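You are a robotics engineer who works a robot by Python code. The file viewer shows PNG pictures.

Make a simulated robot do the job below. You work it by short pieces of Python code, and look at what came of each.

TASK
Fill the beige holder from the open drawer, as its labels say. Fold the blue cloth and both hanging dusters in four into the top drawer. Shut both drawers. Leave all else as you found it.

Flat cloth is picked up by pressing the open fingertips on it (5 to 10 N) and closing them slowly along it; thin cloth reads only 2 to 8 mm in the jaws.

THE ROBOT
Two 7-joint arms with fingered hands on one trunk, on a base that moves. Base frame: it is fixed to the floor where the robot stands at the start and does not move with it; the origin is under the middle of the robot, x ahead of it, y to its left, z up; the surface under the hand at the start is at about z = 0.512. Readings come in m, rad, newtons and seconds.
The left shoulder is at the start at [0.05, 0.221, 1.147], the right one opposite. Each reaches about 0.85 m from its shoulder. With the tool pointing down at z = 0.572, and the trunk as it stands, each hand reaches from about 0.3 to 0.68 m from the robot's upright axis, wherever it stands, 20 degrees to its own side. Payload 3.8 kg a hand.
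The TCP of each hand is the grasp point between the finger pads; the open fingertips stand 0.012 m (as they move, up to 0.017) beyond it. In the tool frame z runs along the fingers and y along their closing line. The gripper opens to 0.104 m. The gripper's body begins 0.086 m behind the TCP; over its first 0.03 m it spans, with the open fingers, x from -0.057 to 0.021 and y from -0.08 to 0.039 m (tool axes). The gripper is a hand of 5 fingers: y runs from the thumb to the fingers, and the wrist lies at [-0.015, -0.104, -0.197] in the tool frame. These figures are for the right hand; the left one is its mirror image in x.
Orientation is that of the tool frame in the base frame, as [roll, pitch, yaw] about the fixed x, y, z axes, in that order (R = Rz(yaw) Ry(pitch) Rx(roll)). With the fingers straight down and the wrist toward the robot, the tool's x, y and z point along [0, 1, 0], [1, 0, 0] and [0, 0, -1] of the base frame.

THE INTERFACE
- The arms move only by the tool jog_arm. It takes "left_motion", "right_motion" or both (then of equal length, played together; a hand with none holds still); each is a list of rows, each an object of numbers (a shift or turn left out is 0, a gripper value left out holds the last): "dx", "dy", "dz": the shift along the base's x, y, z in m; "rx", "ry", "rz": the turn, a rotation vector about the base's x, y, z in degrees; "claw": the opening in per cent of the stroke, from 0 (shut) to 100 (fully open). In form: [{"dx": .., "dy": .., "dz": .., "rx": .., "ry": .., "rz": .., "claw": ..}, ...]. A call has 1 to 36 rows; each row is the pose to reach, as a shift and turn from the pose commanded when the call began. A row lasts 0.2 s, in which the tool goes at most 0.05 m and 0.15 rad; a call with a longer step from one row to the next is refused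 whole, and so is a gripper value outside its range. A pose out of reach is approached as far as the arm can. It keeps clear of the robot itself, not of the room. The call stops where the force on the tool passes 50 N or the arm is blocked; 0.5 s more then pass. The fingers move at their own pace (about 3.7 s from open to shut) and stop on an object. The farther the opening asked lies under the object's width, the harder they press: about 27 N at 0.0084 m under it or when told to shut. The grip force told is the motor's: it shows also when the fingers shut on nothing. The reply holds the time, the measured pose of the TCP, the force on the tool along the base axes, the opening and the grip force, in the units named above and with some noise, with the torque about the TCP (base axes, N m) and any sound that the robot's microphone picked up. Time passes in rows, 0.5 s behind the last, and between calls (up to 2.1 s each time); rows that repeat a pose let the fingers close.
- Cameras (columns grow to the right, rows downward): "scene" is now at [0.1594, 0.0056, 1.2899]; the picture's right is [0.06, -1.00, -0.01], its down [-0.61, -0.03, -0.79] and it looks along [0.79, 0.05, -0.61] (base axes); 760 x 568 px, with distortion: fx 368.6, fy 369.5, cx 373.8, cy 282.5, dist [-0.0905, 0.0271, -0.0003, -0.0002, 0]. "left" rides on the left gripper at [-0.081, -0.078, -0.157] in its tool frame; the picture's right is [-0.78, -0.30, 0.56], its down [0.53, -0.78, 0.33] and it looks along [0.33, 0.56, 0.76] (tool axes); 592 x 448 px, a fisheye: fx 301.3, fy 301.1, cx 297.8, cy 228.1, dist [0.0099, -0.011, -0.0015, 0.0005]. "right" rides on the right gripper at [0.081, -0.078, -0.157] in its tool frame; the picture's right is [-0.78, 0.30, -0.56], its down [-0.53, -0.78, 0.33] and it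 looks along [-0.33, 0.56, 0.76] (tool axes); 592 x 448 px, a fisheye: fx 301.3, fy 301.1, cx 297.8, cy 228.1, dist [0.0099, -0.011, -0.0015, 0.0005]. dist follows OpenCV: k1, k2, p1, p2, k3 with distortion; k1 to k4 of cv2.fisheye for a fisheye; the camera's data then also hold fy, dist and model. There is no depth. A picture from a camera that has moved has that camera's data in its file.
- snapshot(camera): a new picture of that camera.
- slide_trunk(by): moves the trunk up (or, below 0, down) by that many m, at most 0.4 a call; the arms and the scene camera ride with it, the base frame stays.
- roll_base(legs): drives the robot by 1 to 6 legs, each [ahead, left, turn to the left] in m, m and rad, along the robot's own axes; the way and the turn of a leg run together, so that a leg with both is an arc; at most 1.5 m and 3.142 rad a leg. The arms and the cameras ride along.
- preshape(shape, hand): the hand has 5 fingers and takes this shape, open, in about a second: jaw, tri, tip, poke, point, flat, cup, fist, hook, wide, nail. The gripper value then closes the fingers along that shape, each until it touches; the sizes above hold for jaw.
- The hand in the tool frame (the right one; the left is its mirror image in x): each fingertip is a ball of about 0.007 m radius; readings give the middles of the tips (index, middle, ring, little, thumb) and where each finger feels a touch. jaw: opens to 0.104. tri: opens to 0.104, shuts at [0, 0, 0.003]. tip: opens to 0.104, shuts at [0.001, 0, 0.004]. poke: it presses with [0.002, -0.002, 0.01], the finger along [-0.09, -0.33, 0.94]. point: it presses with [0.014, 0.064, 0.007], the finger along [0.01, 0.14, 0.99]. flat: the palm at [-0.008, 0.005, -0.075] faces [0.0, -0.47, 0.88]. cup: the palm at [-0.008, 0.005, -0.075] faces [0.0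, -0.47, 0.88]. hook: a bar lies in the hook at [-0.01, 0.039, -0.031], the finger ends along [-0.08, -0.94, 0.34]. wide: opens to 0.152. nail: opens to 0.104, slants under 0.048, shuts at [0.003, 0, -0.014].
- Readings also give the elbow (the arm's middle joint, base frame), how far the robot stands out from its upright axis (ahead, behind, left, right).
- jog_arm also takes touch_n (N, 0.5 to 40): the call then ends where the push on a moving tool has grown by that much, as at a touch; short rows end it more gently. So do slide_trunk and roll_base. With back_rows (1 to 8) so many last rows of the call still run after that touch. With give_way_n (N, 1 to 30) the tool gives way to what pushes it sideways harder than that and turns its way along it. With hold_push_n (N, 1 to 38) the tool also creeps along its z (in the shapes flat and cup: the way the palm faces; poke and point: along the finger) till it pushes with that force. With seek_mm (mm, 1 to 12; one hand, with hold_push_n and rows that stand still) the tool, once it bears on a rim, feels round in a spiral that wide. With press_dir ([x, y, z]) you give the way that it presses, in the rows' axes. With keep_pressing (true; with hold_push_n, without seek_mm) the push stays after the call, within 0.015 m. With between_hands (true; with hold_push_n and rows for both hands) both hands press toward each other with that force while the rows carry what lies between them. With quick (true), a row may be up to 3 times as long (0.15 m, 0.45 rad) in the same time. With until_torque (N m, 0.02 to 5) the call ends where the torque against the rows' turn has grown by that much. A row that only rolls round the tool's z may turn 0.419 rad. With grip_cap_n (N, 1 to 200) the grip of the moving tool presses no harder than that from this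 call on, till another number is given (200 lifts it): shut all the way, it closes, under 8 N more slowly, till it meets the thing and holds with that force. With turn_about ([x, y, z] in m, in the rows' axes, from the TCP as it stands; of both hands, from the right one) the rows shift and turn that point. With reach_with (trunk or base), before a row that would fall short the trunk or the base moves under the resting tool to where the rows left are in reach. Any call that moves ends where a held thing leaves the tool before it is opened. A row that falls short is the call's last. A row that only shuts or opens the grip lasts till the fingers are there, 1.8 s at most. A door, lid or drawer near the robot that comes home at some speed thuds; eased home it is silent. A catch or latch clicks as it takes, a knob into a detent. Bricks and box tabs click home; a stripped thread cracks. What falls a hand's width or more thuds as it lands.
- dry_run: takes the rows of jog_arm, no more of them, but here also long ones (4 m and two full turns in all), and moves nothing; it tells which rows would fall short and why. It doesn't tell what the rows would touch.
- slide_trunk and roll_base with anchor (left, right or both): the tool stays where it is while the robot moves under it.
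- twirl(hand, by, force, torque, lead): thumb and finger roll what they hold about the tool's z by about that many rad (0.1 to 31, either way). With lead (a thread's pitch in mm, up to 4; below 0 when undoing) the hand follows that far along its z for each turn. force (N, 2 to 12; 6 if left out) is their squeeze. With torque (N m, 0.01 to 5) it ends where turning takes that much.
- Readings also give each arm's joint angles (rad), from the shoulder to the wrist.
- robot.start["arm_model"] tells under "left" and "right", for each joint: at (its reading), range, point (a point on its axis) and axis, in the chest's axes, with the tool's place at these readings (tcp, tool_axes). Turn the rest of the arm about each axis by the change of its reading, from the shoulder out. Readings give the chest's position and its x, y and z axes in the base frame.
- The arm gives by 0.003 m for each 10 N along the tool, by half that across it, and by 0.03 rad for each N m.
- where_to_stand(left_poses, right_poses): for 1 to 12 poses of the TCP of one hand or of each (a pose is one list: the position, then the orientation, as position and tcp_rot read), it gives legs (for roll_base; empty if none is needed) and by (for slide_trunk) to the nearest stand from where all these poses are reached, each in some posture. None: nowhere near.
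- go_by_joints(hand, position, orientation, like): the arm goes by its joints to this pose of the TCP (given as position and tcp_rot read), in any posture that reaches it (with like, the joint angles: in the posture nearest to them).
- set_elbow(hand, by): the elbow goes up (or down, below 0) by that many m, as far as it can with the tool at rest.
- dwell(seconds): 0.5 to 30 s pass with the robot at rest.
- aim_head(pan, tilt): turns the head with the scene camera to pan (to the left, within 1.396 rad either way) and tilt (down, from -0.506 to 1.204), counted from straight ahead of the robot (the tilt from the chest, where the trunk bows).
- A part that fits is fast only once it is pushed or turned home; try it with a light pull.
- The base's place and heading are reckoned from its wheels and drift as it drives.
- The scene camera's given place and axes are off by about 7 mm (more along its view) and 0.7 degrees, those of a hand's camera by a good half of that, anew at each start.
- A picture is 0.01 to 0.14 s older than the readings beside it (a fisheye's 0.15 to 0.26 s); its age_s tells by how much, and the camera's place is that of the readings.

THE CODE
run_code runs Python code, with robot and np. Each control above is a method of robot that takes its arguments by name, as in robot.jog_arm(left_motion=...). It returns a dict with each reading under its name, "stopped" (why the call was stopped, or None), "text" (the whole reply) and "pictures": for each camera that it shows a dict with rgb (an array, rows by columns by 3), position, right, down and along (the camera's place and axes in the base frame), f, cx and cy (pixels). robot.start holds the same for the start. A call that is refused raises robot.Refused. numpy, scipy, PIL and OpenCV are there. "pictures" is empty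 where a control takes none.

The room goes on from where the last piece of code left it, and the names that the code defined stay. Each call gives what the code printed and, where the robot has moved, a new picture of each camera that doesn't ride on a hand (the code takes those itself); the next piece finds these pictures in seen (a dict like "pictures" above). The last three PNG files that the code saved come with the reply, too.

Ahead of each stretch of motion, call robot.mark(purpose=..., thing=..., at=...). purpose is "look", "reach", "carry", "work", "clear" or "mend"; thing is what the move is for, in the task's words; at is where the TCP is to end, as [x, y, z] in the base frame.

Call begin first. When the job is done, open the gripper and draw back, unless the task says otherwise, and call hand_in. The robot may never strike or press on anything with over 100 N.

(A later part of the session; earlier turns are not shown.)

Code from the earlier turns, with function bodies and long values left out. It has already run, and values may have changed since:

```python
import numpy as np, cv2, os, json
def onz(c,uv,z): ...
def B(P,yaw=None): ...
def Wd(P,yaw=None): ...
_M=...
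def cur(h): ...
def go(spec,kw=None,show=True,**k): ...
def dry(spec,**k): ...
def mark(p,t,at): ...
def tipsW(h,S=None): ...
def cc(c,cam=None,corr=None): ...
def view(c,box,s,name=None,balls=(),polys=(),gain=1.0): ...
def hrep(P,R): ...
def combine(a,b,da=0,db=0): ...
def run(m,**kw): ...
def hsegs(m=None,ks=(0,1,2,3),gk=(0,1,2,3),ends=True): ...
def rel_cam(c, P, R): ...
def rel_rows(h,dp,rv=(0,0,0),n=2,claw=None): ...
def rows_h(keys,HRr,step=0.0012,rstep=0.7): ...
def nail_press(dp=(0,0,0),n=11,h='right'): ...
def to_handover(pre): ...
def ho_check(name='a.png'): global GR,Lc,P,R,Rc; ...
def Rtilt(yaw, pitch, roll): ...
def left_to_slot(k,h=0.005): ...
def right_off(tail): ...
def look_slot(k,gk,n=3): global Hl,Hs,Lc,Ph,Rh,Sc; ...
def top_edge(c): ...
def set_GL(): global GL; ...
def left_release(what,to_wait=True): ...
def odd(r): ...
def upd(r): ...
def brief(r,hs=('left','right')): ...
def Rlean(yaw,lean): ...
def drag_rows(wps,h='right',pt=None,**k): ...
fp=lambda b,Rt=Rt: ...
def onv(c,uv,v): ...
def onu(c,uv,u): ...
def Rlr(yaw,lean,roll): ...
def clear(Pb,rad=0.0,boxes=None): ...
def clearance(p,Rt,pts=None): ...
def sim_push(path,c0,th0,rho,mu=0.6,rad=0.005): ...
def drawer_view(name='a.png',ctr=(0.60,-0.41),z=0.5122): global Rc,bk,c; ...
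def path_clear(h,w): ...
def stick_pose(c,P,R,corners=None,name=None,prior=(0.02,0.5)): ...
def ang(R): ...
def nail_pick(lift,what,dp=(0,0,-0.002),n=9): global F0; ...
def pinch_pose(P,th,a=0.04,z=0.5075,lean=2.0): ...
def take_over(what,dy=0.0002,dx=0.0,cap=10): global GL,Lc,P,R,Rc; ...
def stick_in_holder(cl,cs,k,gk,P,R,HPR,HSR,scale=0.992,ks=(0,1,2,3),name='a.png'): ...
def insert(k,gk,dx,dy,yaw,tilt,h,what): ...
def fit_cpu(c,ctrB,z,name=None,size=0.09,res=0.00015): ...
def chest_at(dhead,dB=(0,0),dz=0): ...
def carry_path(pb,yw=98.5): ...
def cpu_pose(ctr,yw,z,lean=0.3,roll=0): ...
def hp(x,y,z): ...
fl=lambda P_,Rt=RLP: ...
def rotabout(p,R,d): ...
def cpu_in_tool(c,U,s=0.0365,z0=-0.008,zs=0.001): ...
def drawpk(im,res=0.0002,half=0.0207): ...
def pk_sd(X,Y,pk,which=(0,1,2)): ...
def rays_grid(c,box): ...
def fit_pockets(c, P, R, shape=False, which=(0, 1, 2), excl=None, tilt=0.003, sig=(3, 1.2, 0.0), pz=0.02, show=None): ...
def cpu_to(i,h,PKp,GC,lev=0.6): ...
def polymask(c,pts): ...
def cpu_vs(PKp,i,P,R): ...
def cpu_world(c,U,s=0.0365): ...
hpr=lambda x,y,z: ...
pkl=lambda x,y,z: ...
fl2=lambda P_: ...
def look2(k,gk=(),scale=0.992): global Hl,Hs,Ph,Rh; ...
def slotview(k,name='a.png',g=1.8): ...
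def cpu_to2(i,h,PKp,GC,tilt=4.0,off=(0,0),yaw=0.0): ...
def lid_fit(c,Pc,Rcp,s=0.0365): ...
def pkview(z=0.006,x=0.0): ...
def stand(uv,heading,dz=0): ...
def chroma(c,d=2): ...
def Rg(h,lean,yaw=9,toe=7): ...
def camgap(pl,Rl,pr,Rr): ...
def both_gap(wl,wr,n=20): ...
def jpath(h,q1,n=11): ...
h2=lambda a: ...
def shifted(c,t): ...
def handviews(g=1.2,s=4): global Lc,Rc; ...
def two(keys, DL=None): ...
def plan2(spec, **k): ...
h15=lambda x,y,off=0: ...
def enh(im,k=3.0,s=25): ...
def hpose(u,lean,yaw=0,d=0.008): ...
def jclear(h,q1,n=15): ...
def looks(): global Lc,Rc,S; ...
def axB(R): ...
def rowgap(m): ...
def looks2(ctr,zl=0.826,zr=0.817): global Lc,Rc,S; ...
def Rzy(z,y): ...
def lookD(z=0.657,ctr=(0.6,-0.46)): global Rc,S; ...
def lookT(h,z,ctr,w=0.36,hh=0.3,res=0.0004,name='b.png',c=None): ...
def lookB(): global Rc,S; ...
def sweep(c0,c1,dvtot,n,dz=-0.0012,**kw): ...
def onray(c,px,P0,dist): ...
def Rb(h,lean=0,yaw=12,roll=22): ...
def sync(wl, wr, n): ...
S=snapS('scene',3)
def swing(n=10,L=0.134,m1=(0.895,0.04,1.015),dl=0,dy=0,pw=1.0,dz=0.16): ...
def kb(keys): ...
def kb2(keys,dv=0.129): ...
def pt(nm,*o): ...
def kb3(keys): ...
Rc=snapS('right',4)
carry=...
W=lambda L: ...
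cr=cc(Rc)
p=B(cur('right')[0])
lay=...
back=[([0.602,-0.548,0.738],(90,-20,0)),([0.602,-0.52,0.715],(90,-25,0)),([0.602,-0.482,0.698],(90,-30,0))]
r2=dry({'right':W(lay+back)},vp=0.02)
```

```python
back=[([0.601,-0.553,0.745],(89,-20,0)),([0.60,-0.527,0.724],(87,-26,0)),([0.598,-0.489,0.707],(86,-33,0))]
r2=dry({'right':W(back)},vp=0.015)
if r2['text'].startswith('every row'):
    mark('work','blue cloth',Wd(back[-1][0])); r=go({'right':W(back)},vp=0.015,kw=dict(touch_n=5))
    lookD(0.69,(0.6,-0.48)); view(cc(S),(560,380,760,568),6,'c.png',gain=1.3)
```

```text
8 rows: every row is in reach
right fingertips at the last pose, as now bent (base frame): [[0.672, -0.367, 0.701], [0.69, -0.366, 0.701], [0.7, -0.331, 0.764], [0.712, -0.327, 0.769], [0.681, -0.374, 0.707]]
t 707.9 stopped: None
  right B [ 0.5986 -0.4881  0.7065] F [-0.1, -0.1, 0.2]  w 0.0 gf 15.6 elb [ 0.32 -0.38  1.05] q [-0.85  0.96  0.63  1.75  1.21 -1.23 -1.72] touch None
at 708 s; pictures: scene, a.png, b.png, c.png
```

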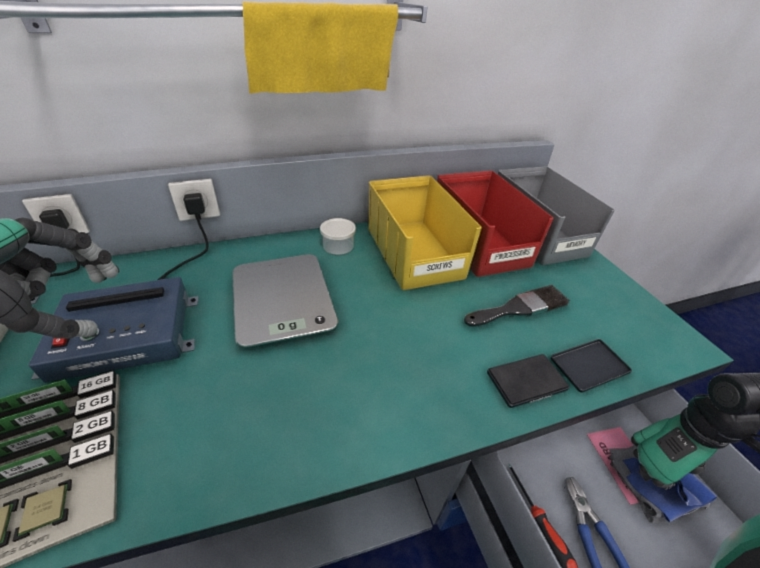

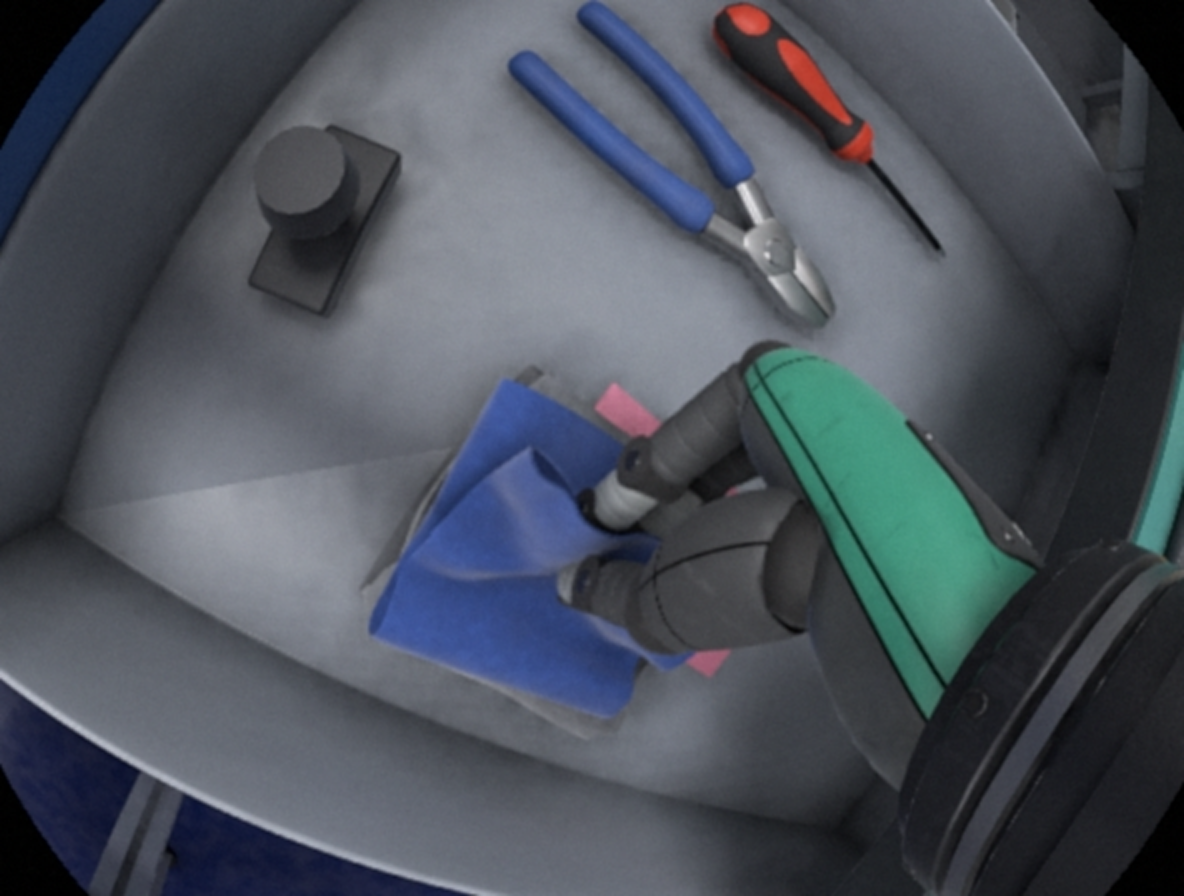

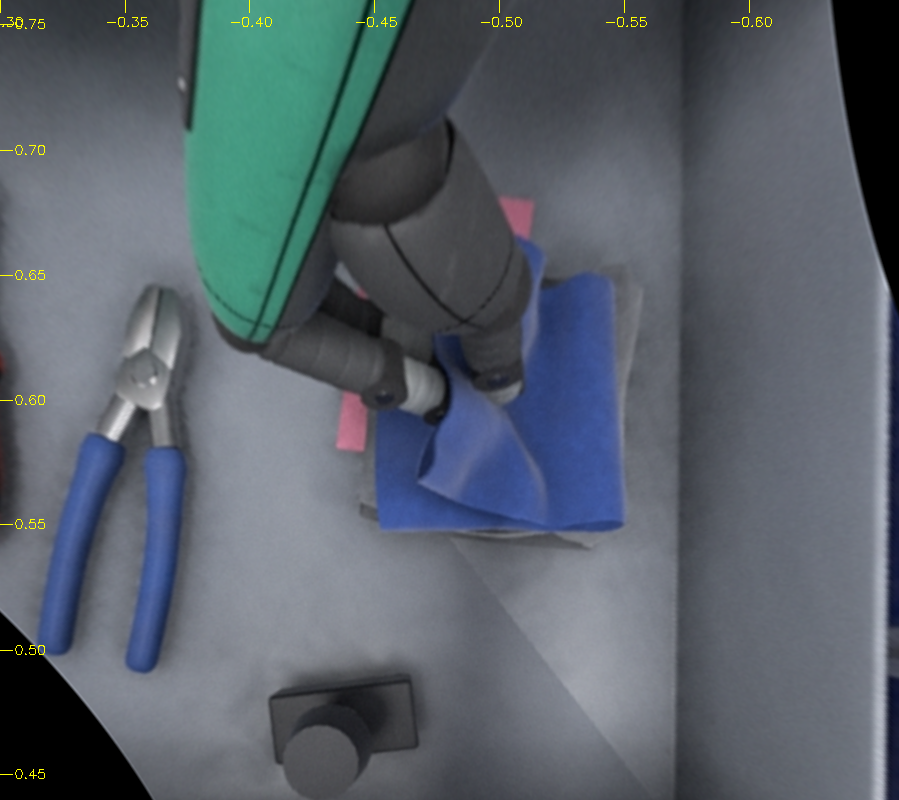

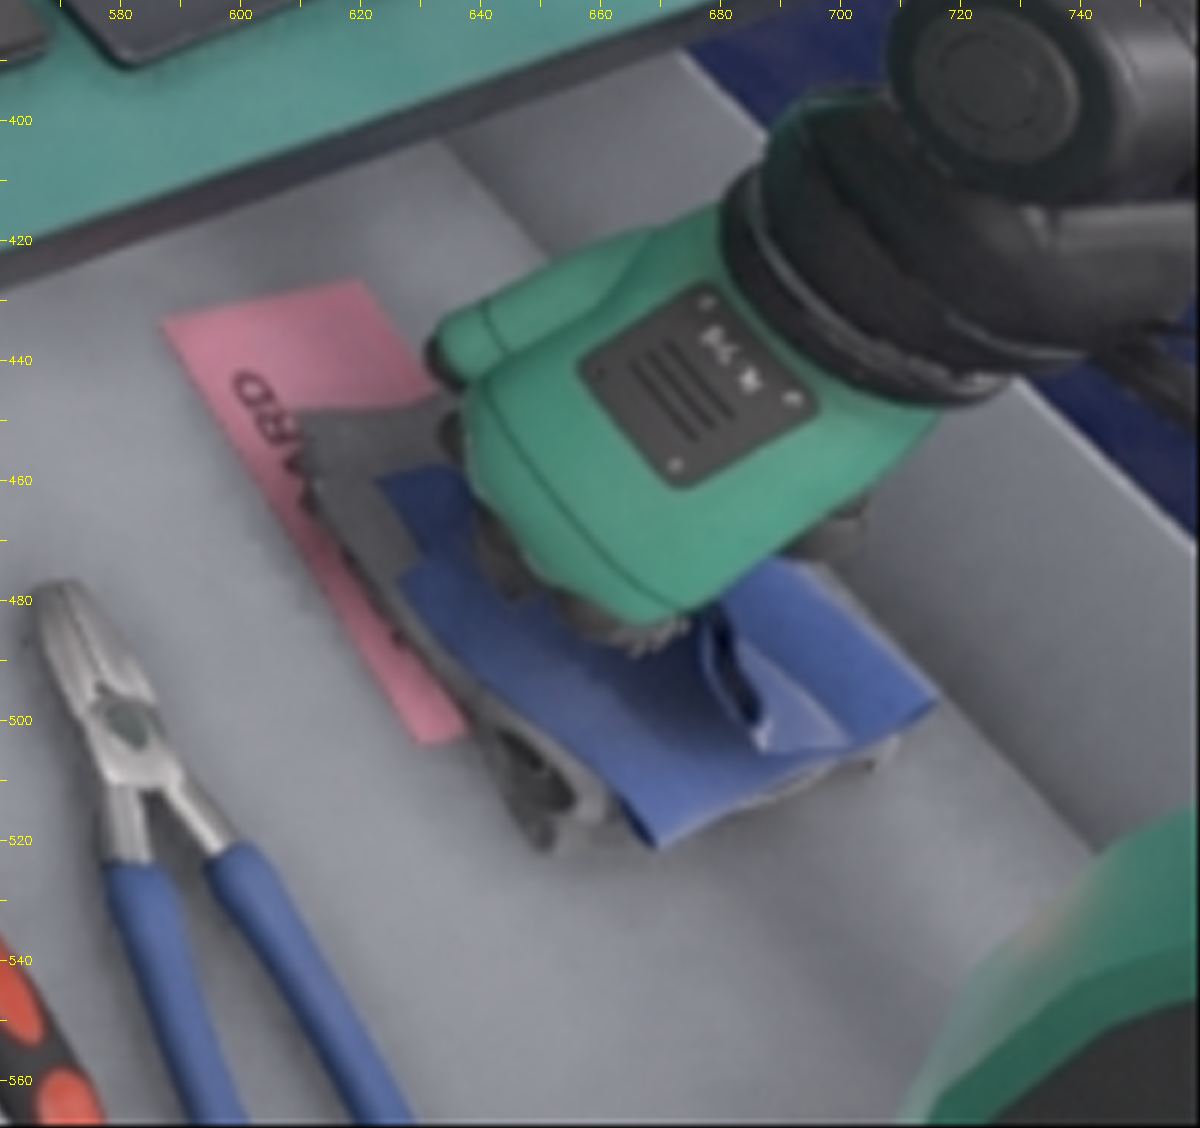

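```python
mark('clear','blue cloth',Wd([0.60,-0.42,0.87]))
d=np.array([0,0,0.004]); r=run({'right_motion':[dict(dz=0.002,claw=10),dict(dz=0.004,claw=24),dict(dz=0.004,claw=24),dict(dz=0.004,claw=24),dict(dz=0.004,claw=24)]})
out=[([0.598,-0.465,0.714],(86,-33,0)),([0.598,-0.437,0.728],(84,-30,0)),([0.598,-0.42,0.78],(70,-20,0)),([0.60,-0.42,0.87],(45,-8,0))]
r2=dry({'right':W(out)},vp=0.025)
if r2['text'].startswith('every row'):
    r=go({'right':W(out)},vp=0.025)
    lookD(0.69,(0.6,-0.48)); view(cc(S),(560,380,760,568),6,'c.png',gain=1.3)
```

```text
t 709.3 stopped: None
  right B [ 0.5983 -0.4886  0.7106] F [0.0, -0.5, 0.2] [0.01, -0.17, 0.1] w 0.0265 gf 0.0 elb [ 0.32 -0.38  1.05] q [-0.86  0.96  0.64  1.76  1.22 -1.24 -1.72] touch None
10 rows: every row is in reach
right fingertips at the last pose, as now bent (base frame): [[0.672, -0.278, 0.863], [0.687, -0.288, 0.863], [0.689, -0.312, 0.925], [0.698, -0.318, 0.931], [0.656, -0.316, 0.87]]
t 711.8 stopped: None
  right B [ 0.5997 -0.4201  0.8704] F [-0.1, 0.2, 0.2]  w 0.0262 gf 0.1 elb [ 0.27 -0.33  1.01] q [-0.76  0.64  1.16  2.02  1.57 -1.62 -1.13] touch None
at 712 s; pictures: scene, a.png, b.png, c.png
```

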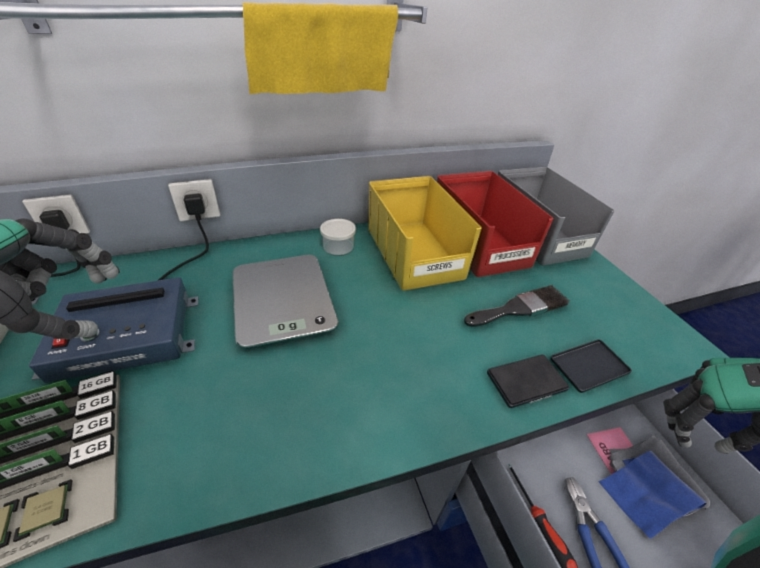

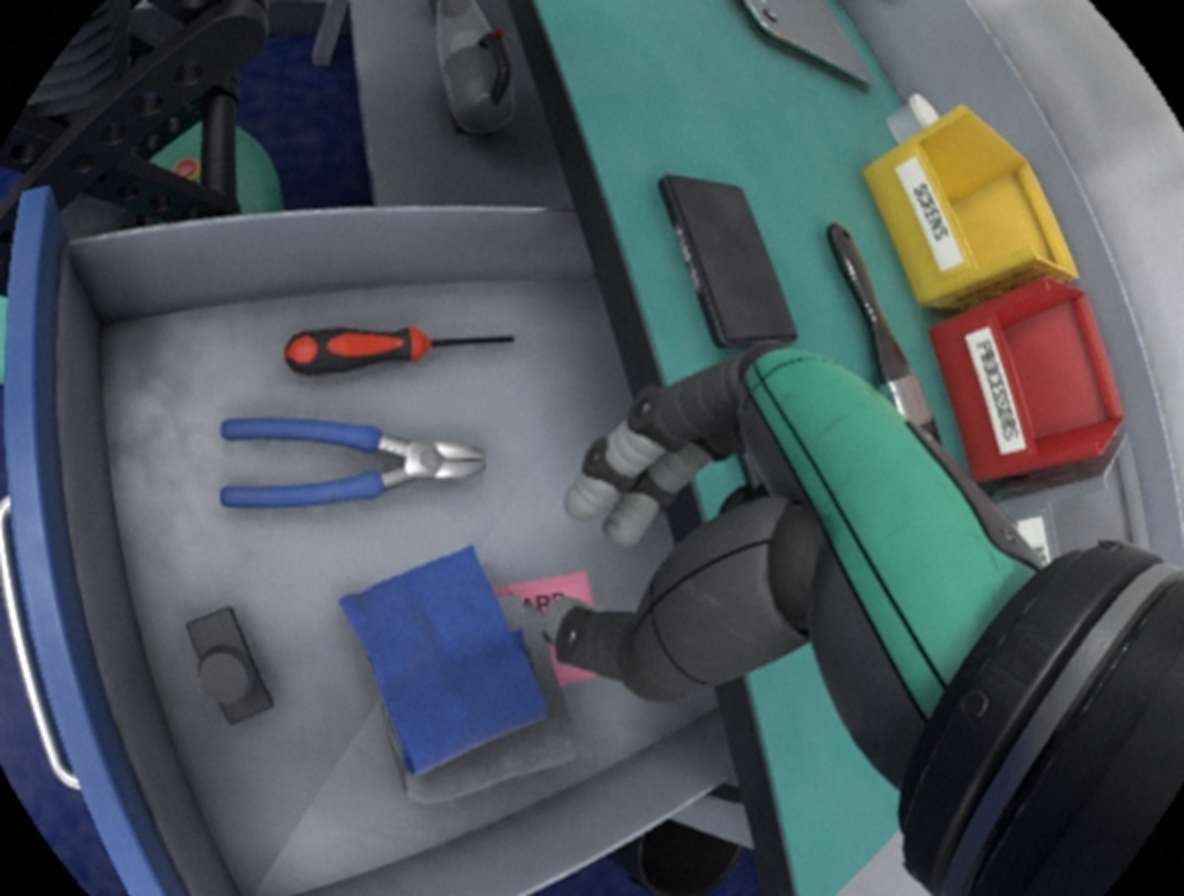

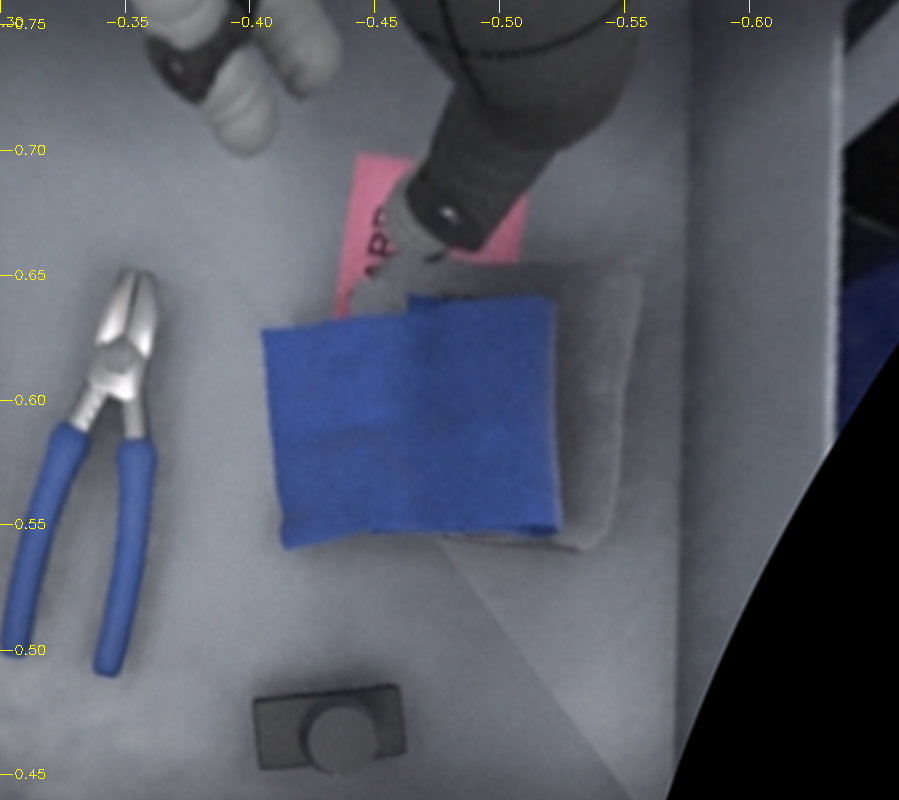

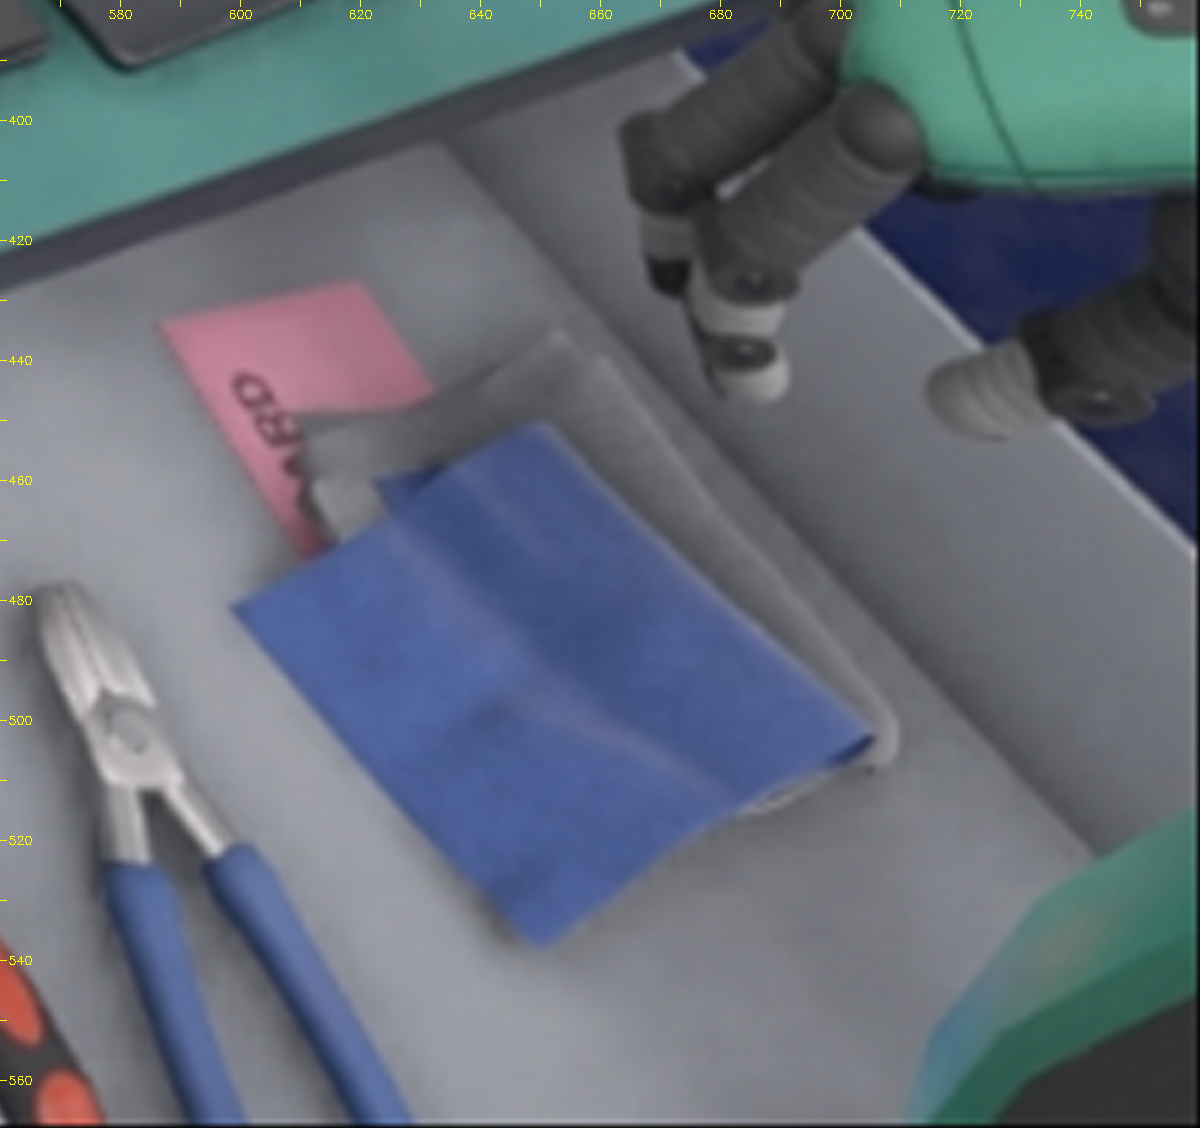

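```python
cr,cs=cc(Rc),cc(S); view(cr,(150,255,310,415),8,'a.png',gain=1.4)
for nm,a,b in [('TL far',(236.5,273.5),(598.5,481)),('TL near',(170.3,300.5),(650,538)),('nose near',(208,386.5),(706,503.5)),('nose far',(272.5,357),(650,450)),('low far',(260.5,315.3),(622.5,459.5)),('card',(293.5,286.5),(586.5,433.5)),('plier',(243,229),(569,476.5))]:
    pt(nm,(cr,a),(cs,b))
```

```text
TL far [ 0.6424 -0.407   0.6553] [0.0012, 0.0012]
TL near [ 0.5451 -0.4157  0.6686] [0.0007, 0.0007]
nose near [ 0.5511 -0.5214  0.6978] [0.0022, 0.0022]
nose far [ 0.6515 -0.5294  0.6695] [0.0037, 0.0037]
low far [ 0.6559 -0.4704  0.6635] [0.0029, 0.0029]
card [ 0.723  -0.45    0.6514] [0.0017, 0.0017]
plier [ 0.6634 -0.3525  0.6688] [0.0006, 0.0006]
at 712 s; pictures: a.png
```

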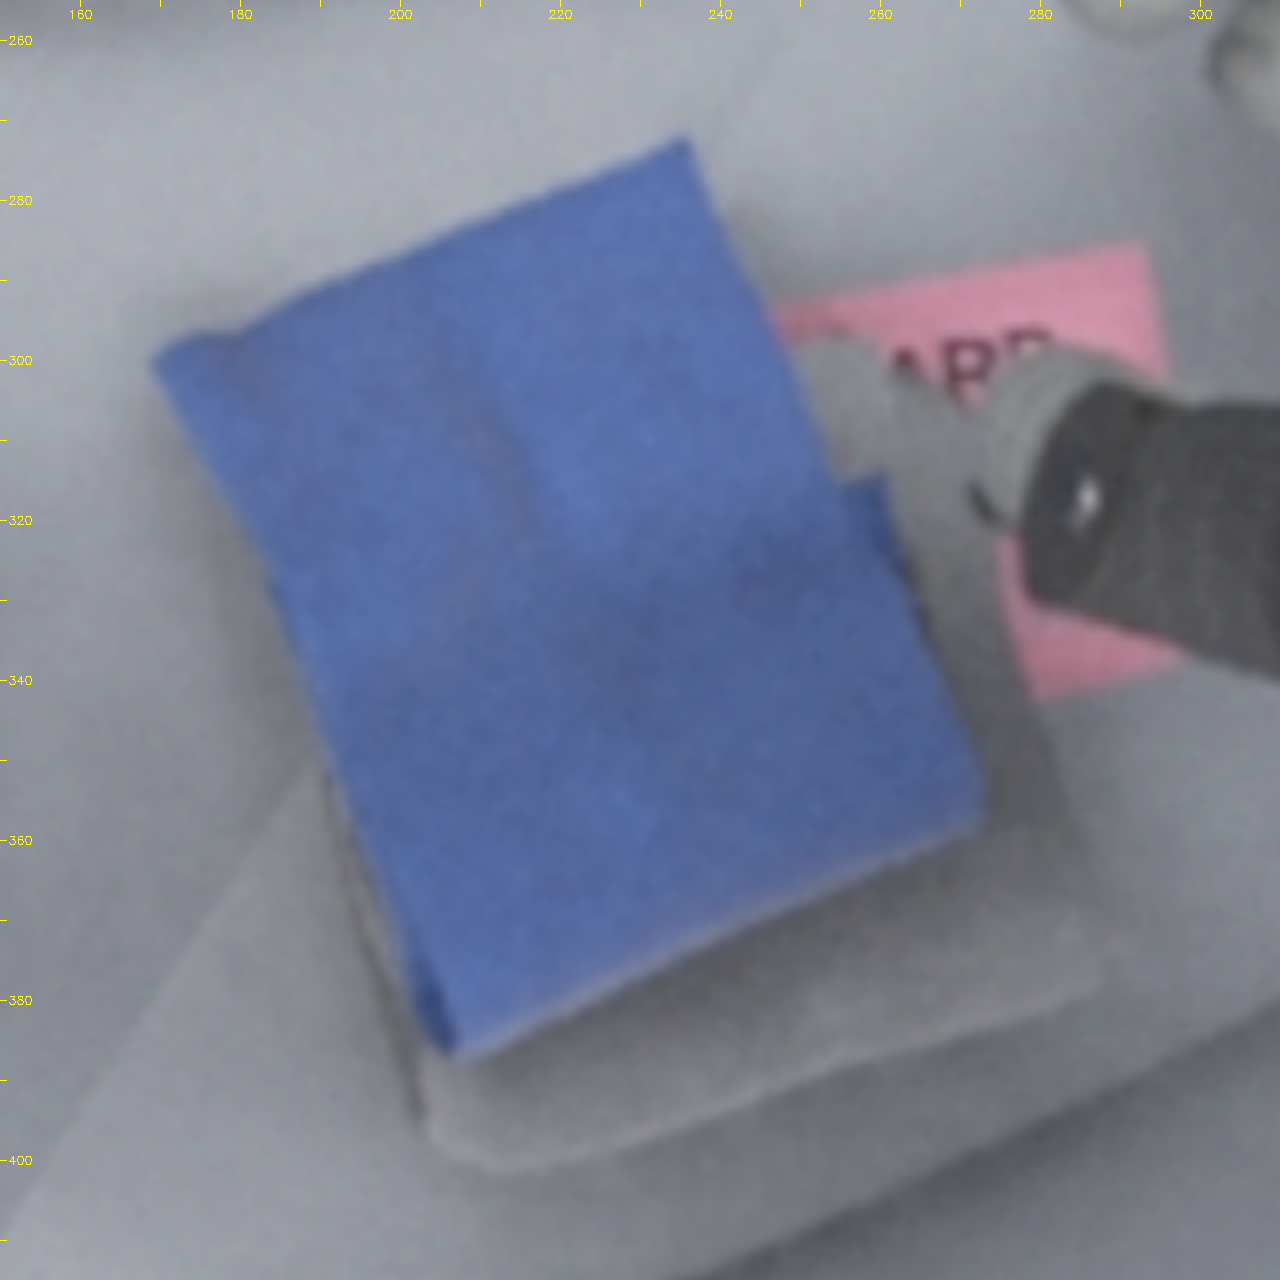

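```python
Rd=(0,-9,12)
dn=[([0.60,-0.46,0.79],(20,-8,6)),([0.598,-0.487,0.725],Rd),([0.598,-0.488,0.706],Rd)]
r2=dry({'right':W(dn+[([0.598,-0.488,0.685],Rd),([0.598,-0.535,0.685],Rd)])},vp=0.03)
if r2['text'].startswith('every row'):
    mark('mend','blue cloth',Wd([0.598,-0.533,0.69])); r=go({'right':W(dn)},vp=0.03,claw={'right':36})
    r=go({'right':W([([0.598,-0.488,0.688],Rd)])},vp=0.004,ease=False,kw=dict(touch_n=1.2))
    print([B(p).round(4).tolist() for p in tipsW('right')])
    lookD(0.685,(0.6,-0.48)); view(cc(S),(560,380,760,568),6,'c.png',gain=1.3)
```

```text
10 rows: every row is in reach
right fingertips at the last pose, as now bent (base frame): [[0.705, -0.4, 0.675], [0.709, -0.418, 0.679], [0.693, -0.424, 0.744], [0.695, -0.433, 0.752], [0.668, -0.416, 0.685]]
t 713.8 stopped: None
  right B [ 0.598  -0.4878  0.7056] F [0.2, 0.7, 0.6]  w 0.0372 gf 0.1 elb [ 0.26 -0.26  0.95] q [-0.64  0.38  0.85  1.87  0.92 -1.01 -0.72] touch None
t 715.2 stopped: None
  right B [ 0.5978 -0.488   0.6878] F [-0.2, -0.1, 0.1]  w 0.0372 gf 0.2 elb [ 0.27 -0.26  0.95] q [-0.62  0.38  0.82  1.82  0.91 -0.97 -0.74] touch None
[[0.6227, -0.4799, 0.6784], [0.6231, -0.498, 0.6821], [0.6, -0.5011, 0.747], [0.6008, -0.5107, 0.7552], [0.5705, -0.4886, 0.6895]]
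at 715 s; pictures: scene, a.png, b.png, c.png
```

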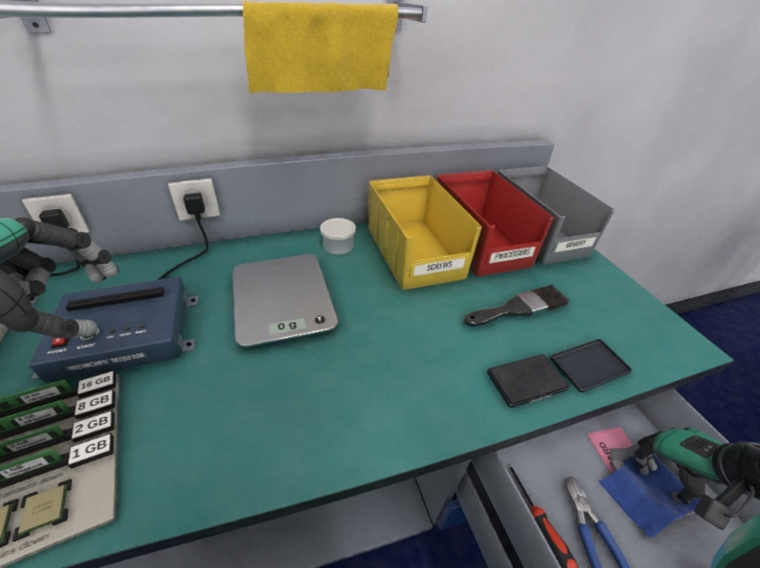

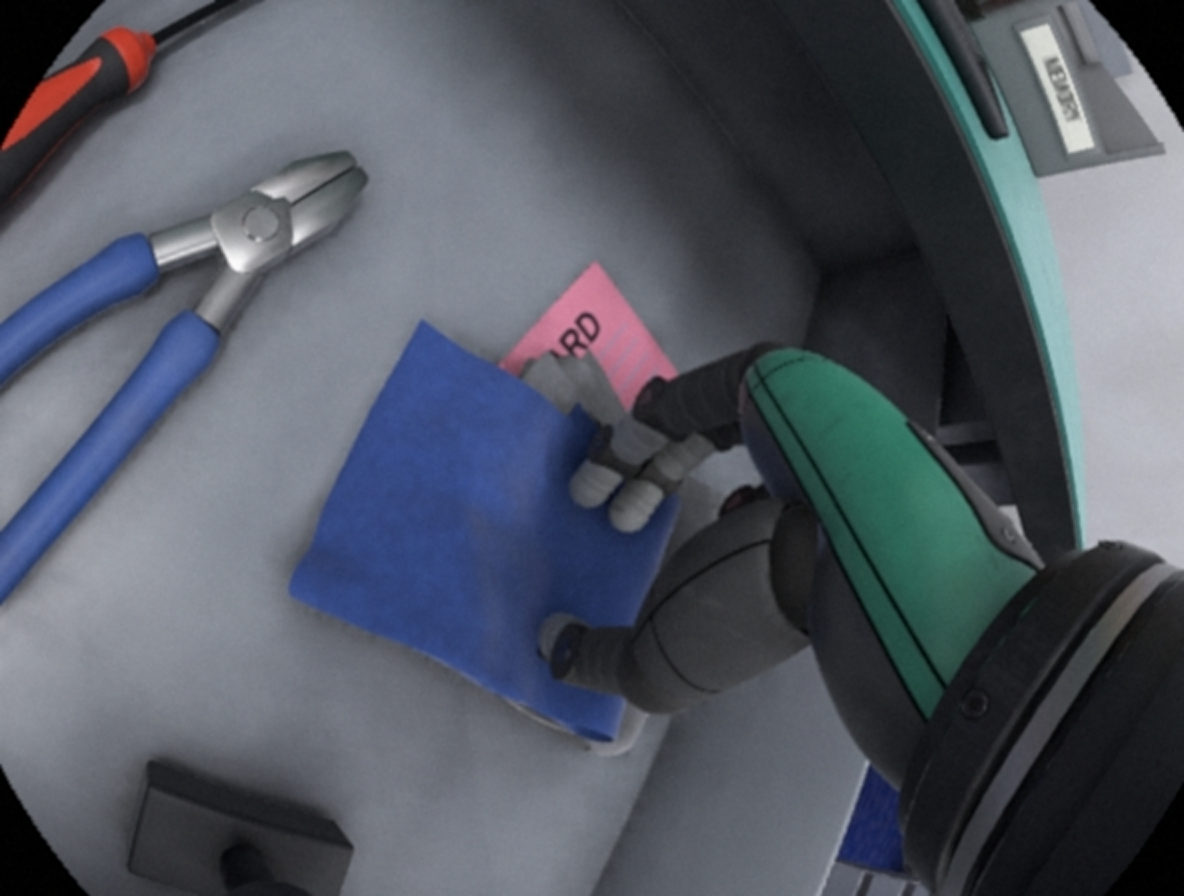

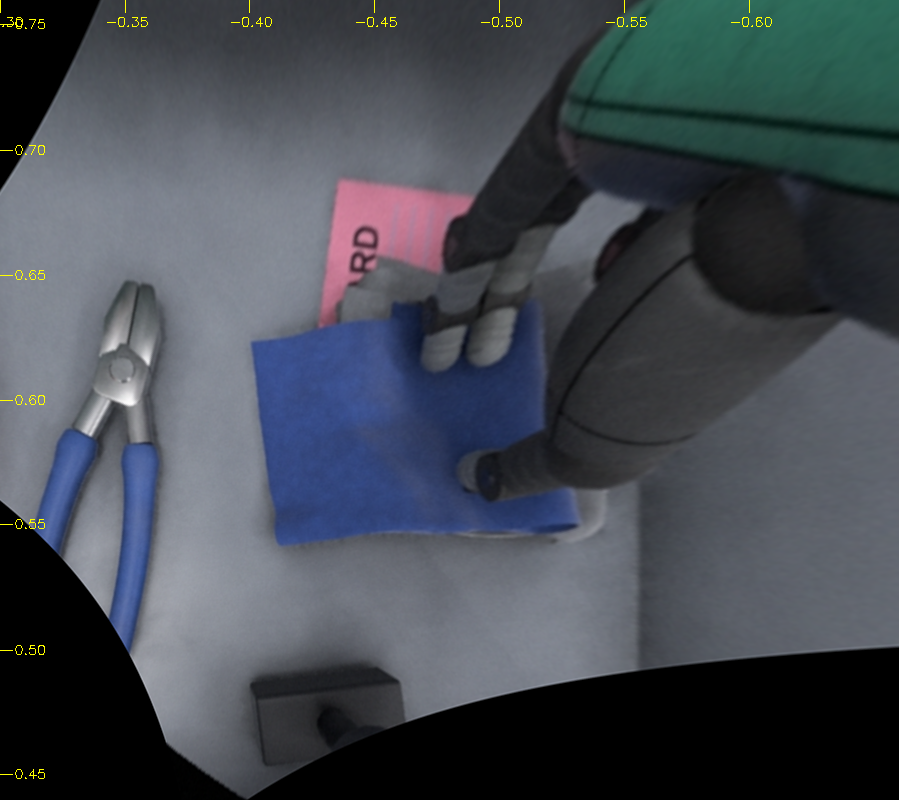

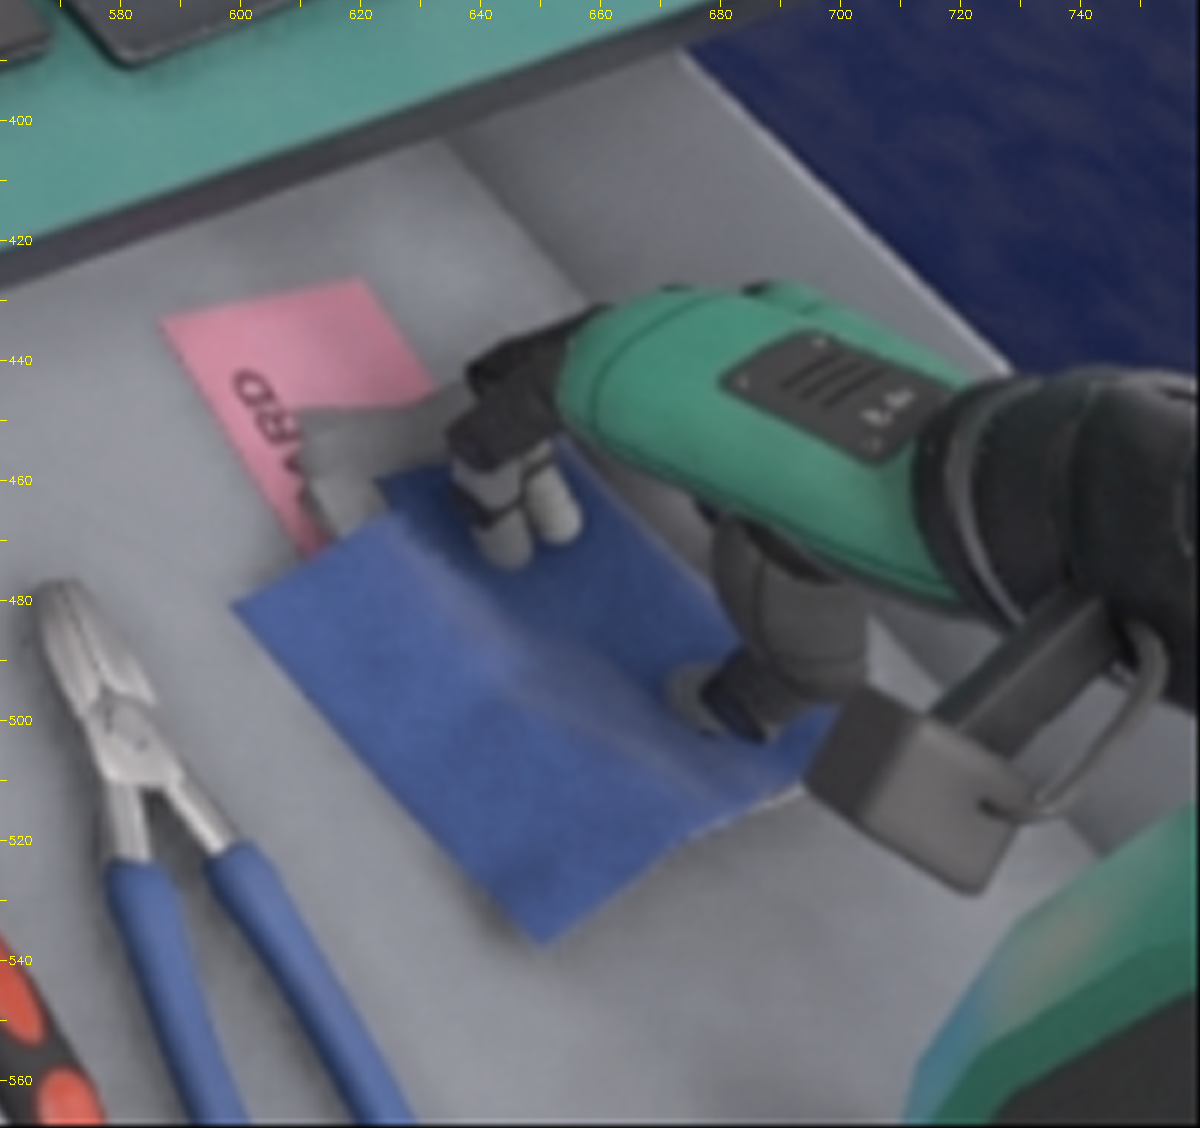

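```python
Rd=(0,-14,12)
r=go({'right':W([([0.598,-0.488,0.6825],Rd)])},vp=0.002,vr=0.03,ease=False,kw=dict(touch_n=1.0))
print([B(p).round(4).tolist() for p in tipsW('right')]); p=B(cur('right')[0])
r=go({'right':[(Wd(p+[0,-0.02,0]),cur('right')[1])]},vp=0.005,ease=False)
lookD(0.68,(0.6,-0.48)); view(cc(S),(560,380,760,568),6,'c.png',gain=1.3)
```

```text
!! stopped in row 3 (right hand): the force on the tool changed by as much as was asked; the commanded pose now lies on the row's line, as far along as the tool got
t 716.6 stopped: stopped in row 3 (right hand): the force on the tool changed by as much as was asked; the 
  right B [ 0.5983 -0.488   0.6837] F [0.6, -0.1, 1.7]  w 0.0374 gf 0.0 elb [ 0.28 -0.27  0.95] q [-0.6   0.43  0.78  1.81  0.84 -1.04 -0.67] touch None
[[0.6213, -0.4802, 0.6725], [0.6231, -0.498, 0.6759], [0.6054, -0.501, 0.7425], [0.6069, -0.5106, 0.7507], [0.5713, -0.4886, 0.6877]]
t 718.2 stopped: None
  right B [ 0.5985 -0.5079  0.6837] F [0.3, -0.2, 1.2]  w 0.0385 gf 0.1 elb [ 0.28 -0.28  0.95] q [-0.58  0.46  0.8   1.74  0.88 -1.02 -0.72] touch None
at 718 s; pictures: scene, a.png, b.png, c.png
```

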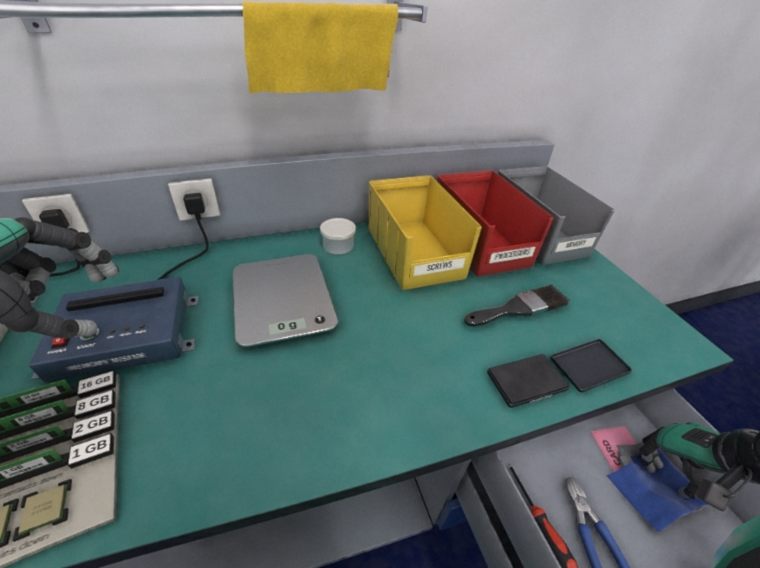

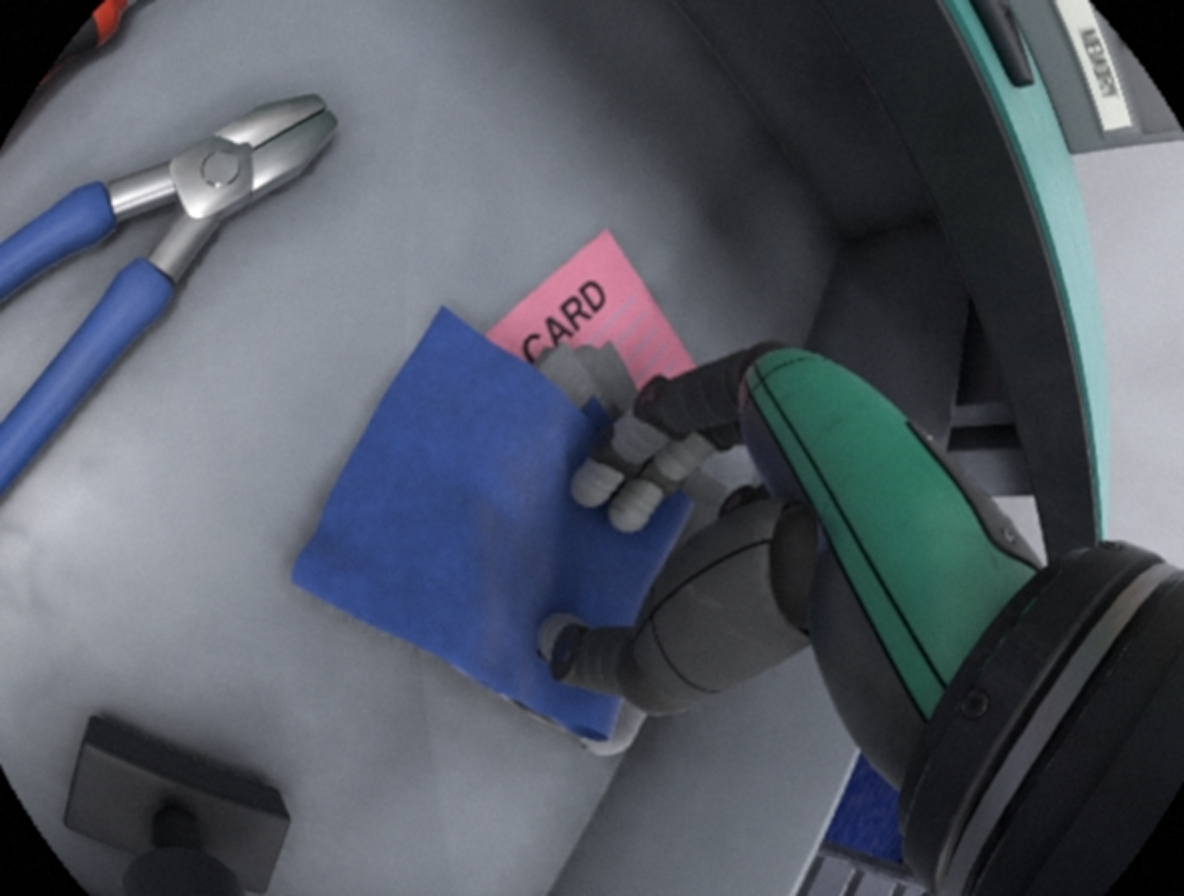

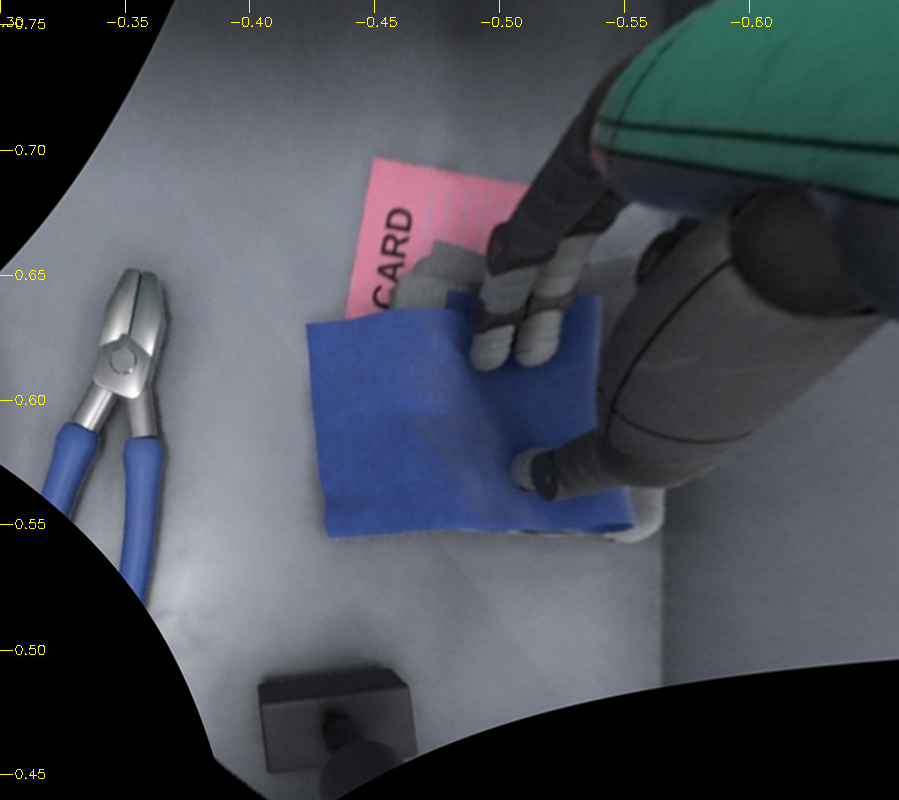

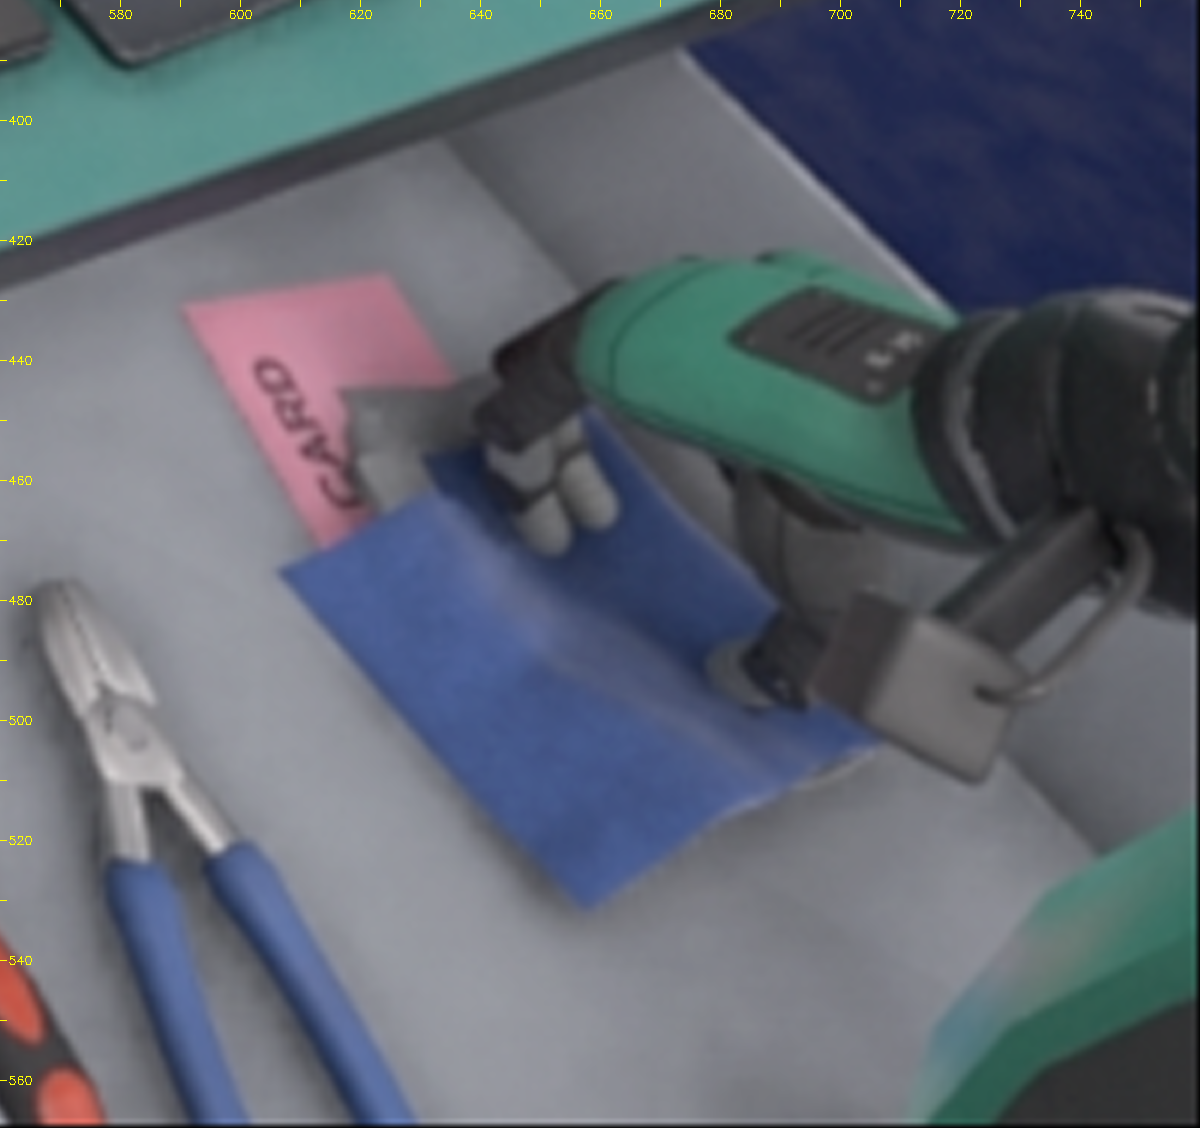

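```python
Rd=(3,0,16)
mv=[([0.597,-0.506,0.705],(0,-10,12)),([0.594,-0.47,0.712],(2,-3,15)),([0.592,-0.446,0.70],Rd),([0.592,-0.445,0.686],Rd)]
r2=dry({'right':W(mv)},vp=0.02)
if r2['text'].startswith('every row'):
    mark('mend','blue cloth',Wd([0.592,-0.445,0.671])); r=go({'right':W(mv)},vp=0.02,claw={'right':34})
    print([B(p).round(4).tolist() for p in tipsW('right')])
    lookD(0.665,(0.6,-0.48)); view(cc(S),(560,380,760,568),6,'c.png',gain=1.3)
```

```text
7 rows: every row is in reach
right fingertips at the last pose, as now bent (base frame): [[0.689, -0.311, 0.679], [0.693, -0.328, 0.684], [0.661, -0.335, 0.745], [0.662, -0.344, 0.754], [0.639, -0.332, 0.683]]
  !! stopped in row 4 (right hand): the held thing left the tool; the commanded pose is now the measured one
t 719.2 stopped: stopped in row 4 (right hand): the held thing left the tool; the commanded pose is now the
  right B [ 0.5944 -0.4818  0.7092] F [0.1, 0.3, 0.0]  w 0.0342 gf 0.0 elb [ 0.25 -0.25  0.95] q [-0.67  0.33  0.86  1.91  0.95 -0.95 -0.78] touch None
[[0.6171, -0.474, 0.7008], [0.6193, -0.4901, 0.7049], [0.5948, -0.4932, 0.7699], [0.5939, -0.5028, 0.7783], [0.5697, -0.4829, 0.7095]]
at 719 s; pictures: scene, a.png, b.png, c.png
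```

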